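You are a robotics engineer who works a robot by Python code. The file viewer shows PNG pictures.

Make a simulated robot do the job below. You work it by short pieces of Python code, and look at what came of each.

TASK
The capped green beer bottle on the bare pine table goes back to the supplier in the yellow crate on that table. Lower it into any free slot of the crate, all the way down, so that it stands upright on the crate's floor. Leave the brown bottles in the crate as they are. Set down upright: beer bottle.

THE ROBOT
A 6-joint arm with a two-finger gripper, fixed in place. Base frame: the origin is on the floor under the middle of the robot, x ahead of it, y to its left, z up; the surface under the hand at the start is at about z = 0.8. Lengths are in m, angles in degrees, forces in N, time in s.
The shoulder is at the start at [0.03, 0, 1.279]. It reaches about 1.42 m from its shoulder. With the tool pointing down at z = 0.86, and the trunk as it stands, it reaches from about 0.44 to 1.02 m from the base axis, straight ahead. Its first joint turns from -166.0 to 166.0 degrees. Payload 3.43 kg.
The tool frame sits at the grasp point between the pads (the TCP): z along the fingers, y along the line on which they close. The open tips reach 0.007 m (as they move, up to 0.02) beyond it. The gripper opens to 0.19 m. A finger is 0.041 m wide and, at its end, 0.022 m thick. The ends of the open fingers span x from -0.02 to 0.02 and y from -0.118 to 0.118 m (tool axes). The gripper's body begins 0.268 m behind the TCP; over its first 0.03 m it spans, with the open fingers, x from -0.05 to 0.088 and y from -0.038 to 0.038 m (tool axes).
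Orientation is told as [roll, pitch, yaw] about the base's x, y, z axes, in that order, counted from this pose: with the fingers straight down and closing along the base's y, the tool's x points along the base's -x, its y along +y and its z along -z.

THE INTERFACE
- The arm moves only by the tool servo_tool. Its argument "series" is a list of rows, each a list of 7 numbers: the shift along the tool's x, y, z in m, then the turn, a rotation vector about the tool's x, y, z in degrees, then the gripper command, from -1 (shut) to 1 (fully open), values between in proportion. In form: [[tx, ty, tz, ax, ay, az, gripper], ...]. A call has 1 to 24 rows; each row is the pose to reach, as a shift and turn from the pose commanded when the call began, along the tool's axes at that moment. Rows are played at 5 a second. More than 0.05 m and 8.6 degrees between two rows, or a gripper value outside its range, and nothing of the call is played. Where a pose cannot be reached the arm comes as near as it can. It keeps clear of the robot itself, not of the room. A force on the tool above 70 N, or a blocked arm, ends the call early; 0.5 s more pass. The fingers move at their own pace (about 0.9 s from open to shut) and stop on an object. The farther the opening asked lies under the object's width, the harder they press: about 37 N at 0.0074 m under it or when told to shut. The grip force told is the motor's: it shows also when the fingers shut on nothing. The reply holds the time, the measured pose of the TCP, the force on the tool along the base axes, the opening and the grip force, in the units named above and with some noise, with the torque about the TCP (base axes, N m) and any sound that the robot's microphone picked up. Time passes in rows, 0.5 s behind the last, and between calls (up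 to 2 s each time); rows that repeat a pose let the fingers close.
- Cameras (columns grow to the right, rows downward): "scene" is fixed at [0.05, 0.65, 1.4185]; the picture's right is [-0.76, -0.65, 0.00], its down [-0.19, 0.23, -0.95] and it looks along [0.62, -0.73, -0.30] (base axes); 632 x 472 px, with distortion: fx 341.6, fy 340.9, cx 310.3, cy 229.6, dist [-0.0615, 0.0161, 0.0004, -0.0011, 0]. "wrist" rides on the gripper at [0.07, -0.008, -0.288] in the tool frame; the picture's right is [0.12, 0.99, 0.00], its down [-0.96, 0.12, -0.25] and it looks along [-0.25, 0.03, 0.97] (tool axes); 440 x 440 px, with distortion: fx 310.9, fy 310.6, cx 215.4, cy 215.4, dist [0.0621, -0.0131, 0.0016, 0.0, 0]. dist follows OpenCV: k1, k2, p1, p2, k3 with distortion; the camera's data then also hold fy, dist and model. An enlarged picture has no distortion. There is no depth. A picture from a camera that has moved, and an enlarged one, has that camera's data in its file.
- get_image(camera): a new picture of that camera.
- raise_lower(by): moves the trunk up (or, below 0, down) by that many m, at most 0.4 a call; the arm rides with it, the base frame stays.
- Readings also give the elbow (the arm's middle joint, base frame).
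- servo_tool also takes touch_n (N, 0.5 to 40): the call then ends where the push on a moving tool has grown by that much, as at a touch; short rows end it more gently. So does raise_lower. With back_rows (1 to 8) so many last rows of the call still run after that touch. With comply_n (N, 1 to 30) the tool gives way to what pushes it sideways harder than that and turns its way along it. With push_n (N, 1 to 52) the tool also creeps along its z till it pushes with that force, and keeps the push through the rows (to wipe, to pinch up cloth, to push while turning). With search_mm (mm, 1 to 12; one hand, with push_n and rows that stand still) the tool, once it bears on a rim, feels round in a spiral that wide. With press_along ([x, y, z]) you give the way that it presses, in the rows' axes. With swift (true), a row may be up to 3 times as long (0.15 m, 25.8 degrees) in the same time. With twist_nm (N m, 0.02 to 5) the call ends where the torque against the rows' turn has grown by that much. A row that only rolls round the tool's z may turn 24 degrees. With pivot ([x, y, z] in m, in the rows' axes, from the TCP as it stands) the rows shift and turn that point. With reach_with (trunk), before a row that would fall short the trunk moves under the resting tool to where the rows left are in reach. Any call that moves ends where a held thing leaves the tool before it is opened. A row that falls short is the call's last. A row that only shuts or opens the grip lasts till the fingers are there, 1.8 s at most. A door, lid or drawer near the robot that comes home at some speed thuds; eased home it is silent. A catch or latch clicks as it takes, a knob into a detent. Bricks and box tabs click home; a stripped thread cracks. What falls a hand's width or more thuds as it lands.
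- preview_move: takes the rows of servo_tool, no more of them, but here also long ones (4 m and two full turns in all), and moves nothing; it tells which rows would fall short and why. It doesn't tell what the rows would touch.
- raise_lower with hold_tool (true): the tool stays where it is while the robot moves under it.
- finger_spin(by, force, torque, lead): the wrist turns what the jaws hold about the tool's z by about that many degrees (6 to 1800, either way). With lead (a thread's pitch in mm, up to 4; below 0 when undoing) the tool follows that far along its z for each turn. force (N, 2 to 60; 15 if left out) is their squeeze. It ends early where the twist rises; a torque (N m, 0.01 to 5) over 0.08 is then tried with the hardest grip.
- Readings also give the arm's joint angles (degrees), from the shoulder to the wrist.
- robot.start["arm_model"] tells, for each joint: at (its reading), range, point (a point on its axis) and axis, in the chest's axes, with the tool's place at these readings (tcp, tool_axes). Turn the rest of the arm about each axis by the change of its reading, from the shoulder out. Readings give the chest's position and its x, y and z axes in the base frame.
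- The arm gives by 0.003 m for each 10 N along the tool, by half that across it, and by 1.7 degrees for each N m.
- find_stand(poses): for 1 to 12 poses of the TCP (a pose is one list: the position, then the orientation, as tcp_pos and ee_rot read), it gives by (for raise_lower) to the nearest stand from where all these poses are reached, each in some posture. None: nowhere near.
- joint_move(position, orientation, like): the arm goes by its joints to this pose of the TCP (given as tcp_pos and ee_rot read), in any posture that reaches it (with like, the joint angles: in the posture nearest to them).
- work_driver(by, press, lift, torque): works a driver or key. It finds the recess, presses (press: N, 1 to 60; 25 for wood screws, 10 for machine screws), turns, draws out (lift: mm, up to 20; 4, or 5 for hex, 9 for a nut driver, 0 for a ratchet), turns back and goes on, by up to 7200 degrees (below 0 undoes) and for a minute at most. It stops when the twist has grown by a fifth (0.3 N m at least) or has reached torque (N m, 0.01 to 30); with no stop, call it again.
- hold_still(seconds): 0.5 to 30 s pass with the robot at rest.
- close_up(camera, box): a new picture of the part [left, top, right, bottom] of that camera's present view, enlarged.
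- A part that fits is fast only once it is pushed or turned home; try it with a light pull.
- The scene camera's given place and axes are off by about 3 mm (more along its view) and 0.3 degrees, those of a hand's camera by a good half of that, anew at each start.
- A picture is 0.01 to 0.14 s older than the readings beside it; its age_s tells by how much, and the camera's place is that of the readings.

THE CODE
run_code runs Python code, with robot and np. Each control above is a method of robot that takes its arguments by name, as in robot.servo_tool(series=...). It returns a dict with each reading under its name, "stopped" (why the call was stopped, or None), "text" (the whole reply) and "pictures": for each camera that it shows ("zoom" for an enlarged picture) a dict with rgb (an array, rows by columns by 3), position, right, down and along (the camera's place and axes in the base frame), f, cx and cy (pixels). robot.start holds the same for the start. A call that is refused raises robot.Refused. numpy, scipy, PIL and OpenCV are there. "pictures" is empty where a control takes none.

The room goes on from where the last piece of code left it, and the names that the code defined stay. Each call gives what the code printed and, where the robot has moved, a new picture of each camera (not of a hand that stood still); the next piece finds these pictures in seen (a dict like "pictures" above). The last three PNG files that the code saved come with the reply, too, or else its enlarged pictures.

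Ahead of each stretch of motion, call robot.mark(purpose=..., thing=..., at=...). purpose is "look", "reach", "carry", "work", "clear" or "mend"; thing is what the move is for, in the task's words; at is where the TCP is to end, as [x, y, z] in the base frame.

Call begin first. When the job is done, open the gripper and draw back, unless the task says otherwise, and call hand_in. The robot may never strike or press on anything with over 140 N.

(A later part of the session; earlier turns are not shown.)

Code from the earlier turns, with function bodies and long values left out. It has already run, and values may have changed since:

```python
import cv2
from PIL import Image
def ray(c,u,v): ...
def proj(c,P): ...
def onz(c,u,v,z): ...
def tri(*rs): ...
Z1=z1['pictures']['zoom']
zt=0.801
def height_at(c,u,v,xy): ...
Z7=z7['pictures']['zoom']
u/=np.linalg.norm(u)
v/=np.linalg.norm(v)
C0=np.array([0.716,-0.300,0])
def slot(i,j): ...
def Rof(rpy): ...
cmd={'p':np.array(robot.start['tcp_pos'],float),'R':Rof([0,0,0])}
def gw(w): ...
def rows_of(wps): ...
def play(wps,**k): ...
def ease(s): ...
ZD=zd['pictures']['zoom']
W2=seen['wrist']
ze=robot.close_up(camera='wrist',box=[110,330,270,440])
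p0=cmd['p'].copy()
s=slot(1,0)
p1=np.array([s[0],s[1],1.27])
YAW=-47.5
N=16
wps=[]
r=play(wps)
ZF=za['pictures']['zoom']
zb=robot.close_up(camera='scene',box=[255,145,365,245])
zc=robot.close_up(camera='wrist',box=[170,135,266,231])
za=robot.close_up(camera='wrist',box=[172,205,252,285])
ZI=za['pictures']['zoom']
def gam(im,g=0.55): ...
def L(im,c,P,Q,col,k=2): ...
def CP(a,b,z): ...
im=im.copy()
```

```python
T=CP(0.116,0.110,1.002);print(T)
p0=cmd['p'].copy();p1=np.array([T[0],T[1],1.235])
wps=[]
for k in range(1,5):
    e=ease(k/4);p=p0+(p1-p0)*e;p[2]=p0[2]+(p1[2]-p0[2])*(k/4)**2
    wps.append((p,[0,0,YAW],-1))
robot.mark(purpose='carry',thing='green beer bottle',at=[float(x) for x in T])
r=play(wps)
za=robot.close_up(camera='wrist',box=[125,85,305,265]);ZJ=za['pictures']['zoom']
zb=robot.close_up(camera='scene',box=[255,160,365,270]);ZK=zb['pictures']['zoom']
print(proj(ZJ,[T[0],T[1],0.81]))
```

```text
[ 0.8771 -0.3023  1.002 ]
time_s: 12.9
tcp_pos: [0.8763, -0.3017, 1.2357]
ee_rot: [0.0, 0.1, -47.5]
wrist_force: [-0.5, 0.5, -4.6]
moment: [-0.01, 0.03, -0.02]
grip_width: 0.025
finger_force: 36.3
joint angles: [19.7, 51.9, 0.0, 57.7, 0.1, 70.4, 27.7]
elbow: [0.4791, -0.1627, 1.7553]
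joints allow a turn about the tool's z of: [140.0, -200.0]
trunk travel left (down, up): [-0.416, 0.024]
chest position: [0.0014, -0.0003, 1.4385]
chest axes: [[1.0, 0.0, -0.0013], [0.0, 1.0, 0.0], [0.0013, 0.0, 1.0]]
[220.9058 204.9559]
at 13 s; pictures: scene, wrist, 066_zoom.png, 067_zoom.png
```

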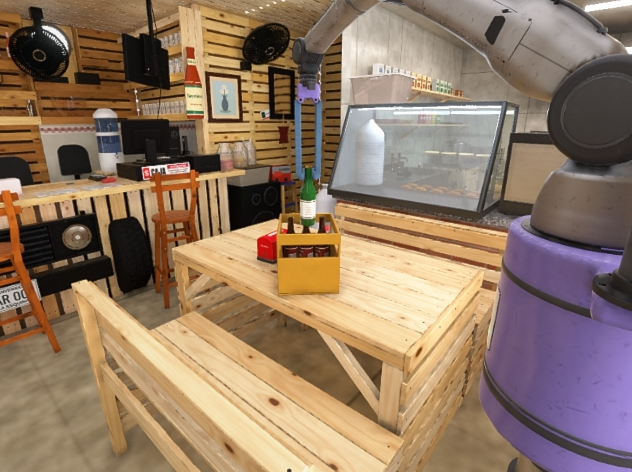

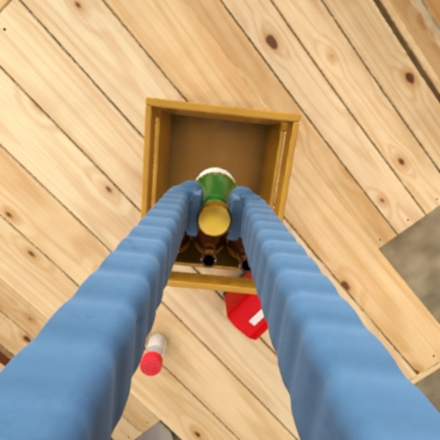

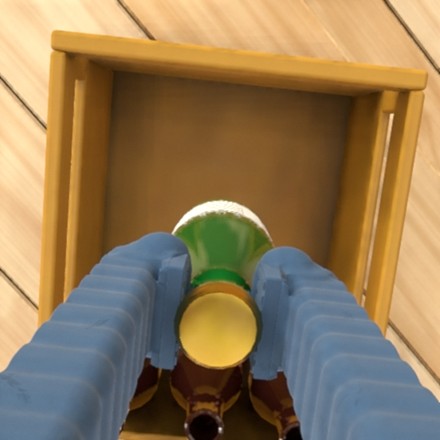

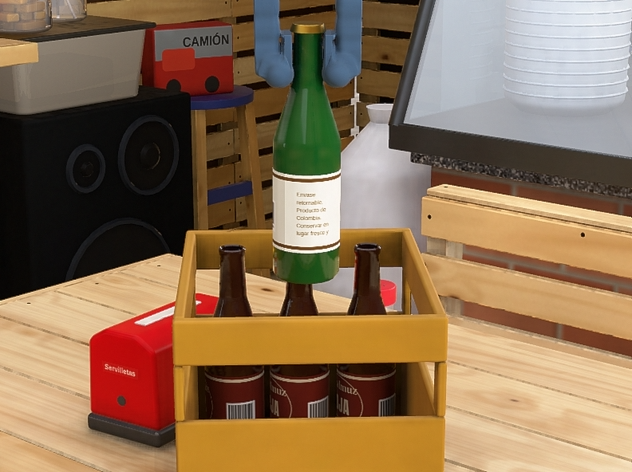

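```python
p0=cmd['p'].copy();p1=np.array([T[0],T[1],1.02])
wps=[(p0+(p1-p0)*ease(k/10),[0,0,YAW],-1) for k in range(1,11)]
robot.mark(purpose='carry',thing='green beer bottle',at=[float(x) for x in T])
r=play(wps)
if not r['stopped'] and r['wrist_force'][2]<-3:
    wps=[(p1-[0,0,0.002*k],[0,0,YAW],-1) for k in range(1,15)]
    r=play(wps,touch_n=4.5)
za=robot.close_up(camera='wrist',box=[145,130,295,280]);ZL=za['pictures']['zoom']
zb=robot.close_up(camera='scene',box=[250,195,370,305]);ZM=zb['pictures']['zoom']
```

```text
time_s: 15.8
tcp_pos: [0.8765, -0.3012, 1.0203]
ee_rot: [0.0, 0.1, -47.5]
wrist_force: [0.2, 0.7, -6.0]
moment: [0.03, 0.01, 0.02]
grip_width: 0.025
finger_force: 36.5
joint angles: [19.7, 62.6, 0.0, 64.4, 0.1, 53.0, 27.7]
elbow: [0.5271, -0.1783, 1.6565]
joints allow a turn about the tool's z of: [140.0, -200.0]
trunk travel left (down, up): [-0.416, 0.024]
chest position: [0.0015, -0.0004, 1.4385]
chest axes: [[1.0, 0.0, -0.0014], [0.0, 1.0, 0.0001], [0.0014, -0.0001, 1.0]]
time_s: 18.8
tcp_pos: [0.877, -0.3015, 1.0009]
ee_rot: [0.0, 0.1, -47.5]
wrist_force: [0.2, -1.5, -2.7]
moment: [0.01, -0.02, -0.01]
grip_width: 0.025
finger_force: 36.9
joint angles: [19.6, 63.9, 0.0, 64.3, 0.1, 51.8, 27.8]
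elbow: [0.5306, -0.1761, 1.6513]
joints allow a turn about the tool's z of: [140.0, -200.0]
trunk travel left (down, up): [-0.416, 0.024]
chest position: [0.0013, -0.0004, 1.4385]
chest axes: [[1.0, 0.0, -0.0013], [0.0, 1.0, 0.0002], [0.0013, -0.0002, 1.0]]
stopped in row 12: the force on the tool changed by as much as was asked; the commanded pose now lies on the row's line, as far along as the tool got
at 19 s; pictures: scene, wrist, 071_zoom.png, 072_zoom.png
```

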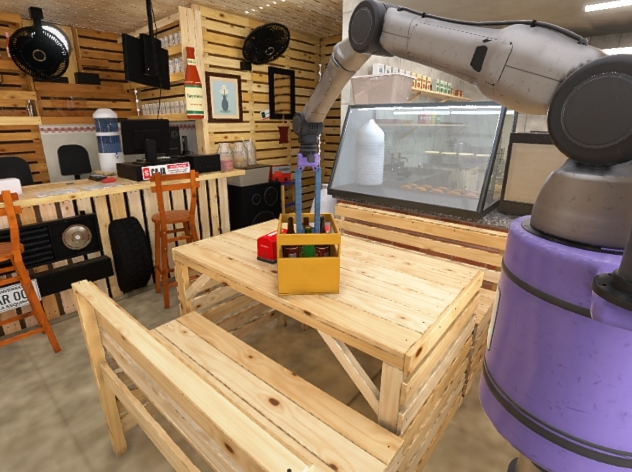

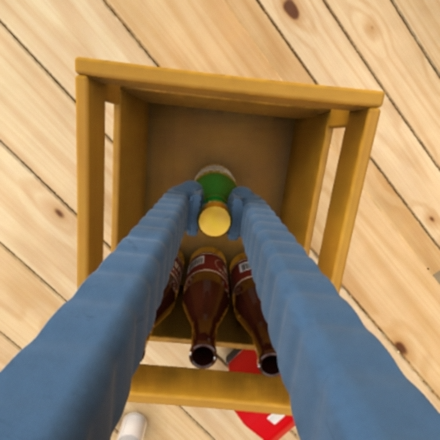

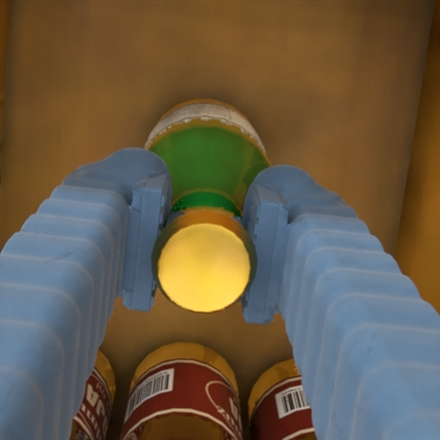

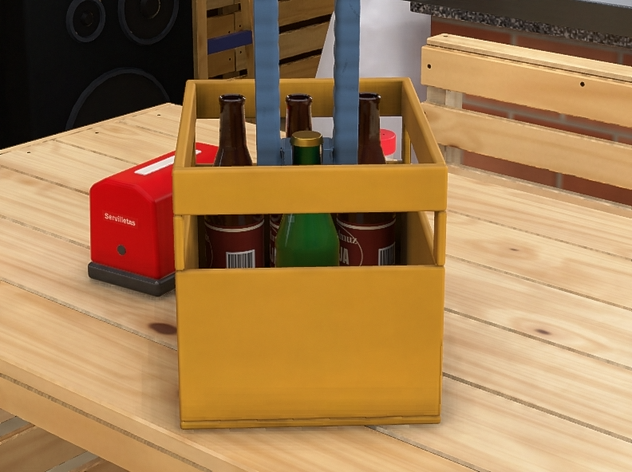

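```python
p0=cmd['p'].copy();g=gw(0.07)
robot.mark(purpose='clear',thing='green beer bottle',at=[float(p0[0]),float(p0[1]),float(p0[2]+0.16)])
rows=[[0,0,0.0005,0,0,0,gw(0.035)],[0,0,0.0005,0,0,0,g]]
for k in range(1,9):
    dz=0.16*ease(k/8)
    rows.append([0,0,-dz,0,0,0,g if k<6 else g+(1-g)*(k-5)/3])
r=robot.servo_tool(series=rows);print(r['text'])
za=robot.close_up(camera='wrist',box=[105,80,325,320]);ZN=za['pictures']['zoom']
zb=robot.close_up(camera='scene',box=[250,195,370,305]);ZO=zb['pictures']['zoom']
```

```text
time_s: 21.7
tcp_pos: [0.878, -0.3027, 1.1602]
ee_rot: [-0.3, 0.1, -47.6]
wrist_force: [0.0, 0.6, -0.6]
moment: [0.0, 0.06, 0.0]
grip_width: 0.19
finger_force: 0.0
joint angles: [19.6, 55.0, 0.0, 61.3, -0.1, 63.7, 27.9]
elbow: [0.4938, -0.1691, 1.7284]
joints allow a turn about the tool's z of: [140.0, -200.0]
trunk travel left (down, up): [-0.416, 0.024]
chest position: [0.0017, -0.0004, 1.4384]
chest axes: [[1.0, 0.0, -0.0015], [0.0, 1.0, 0.0001], [0.0015, -0.0001, 1.0]]
at 22 s; pictures: scene, wrist, 075_zoom.png, 076_zoom.png
```

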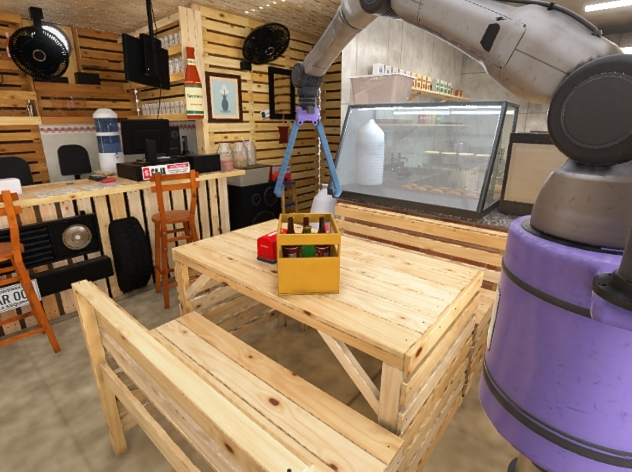

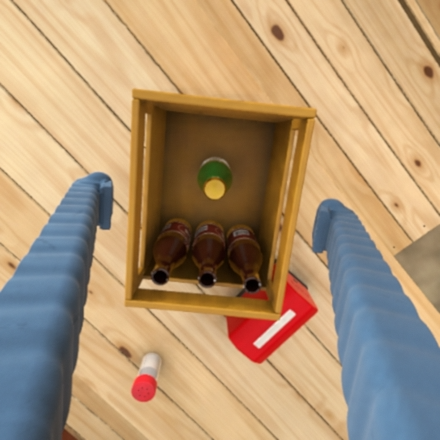

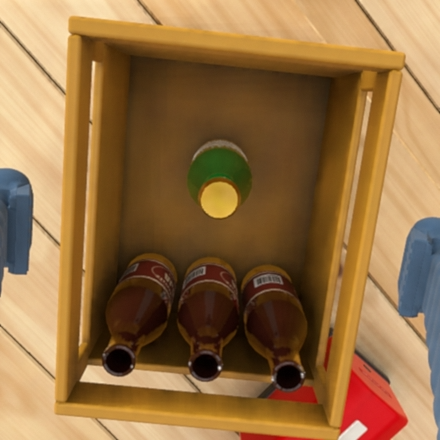

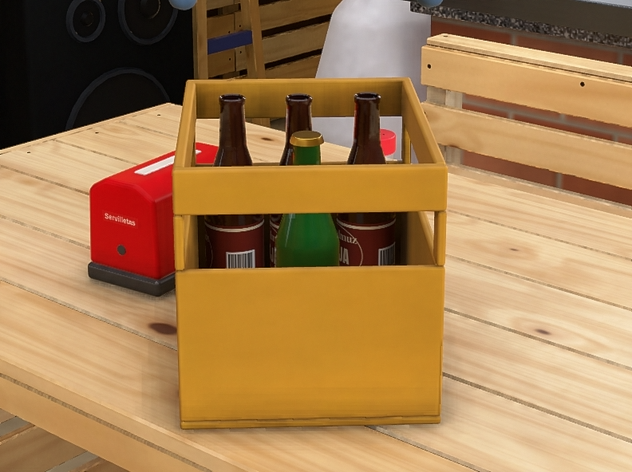

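Request:
hand_in()

```text
Handed in.
```

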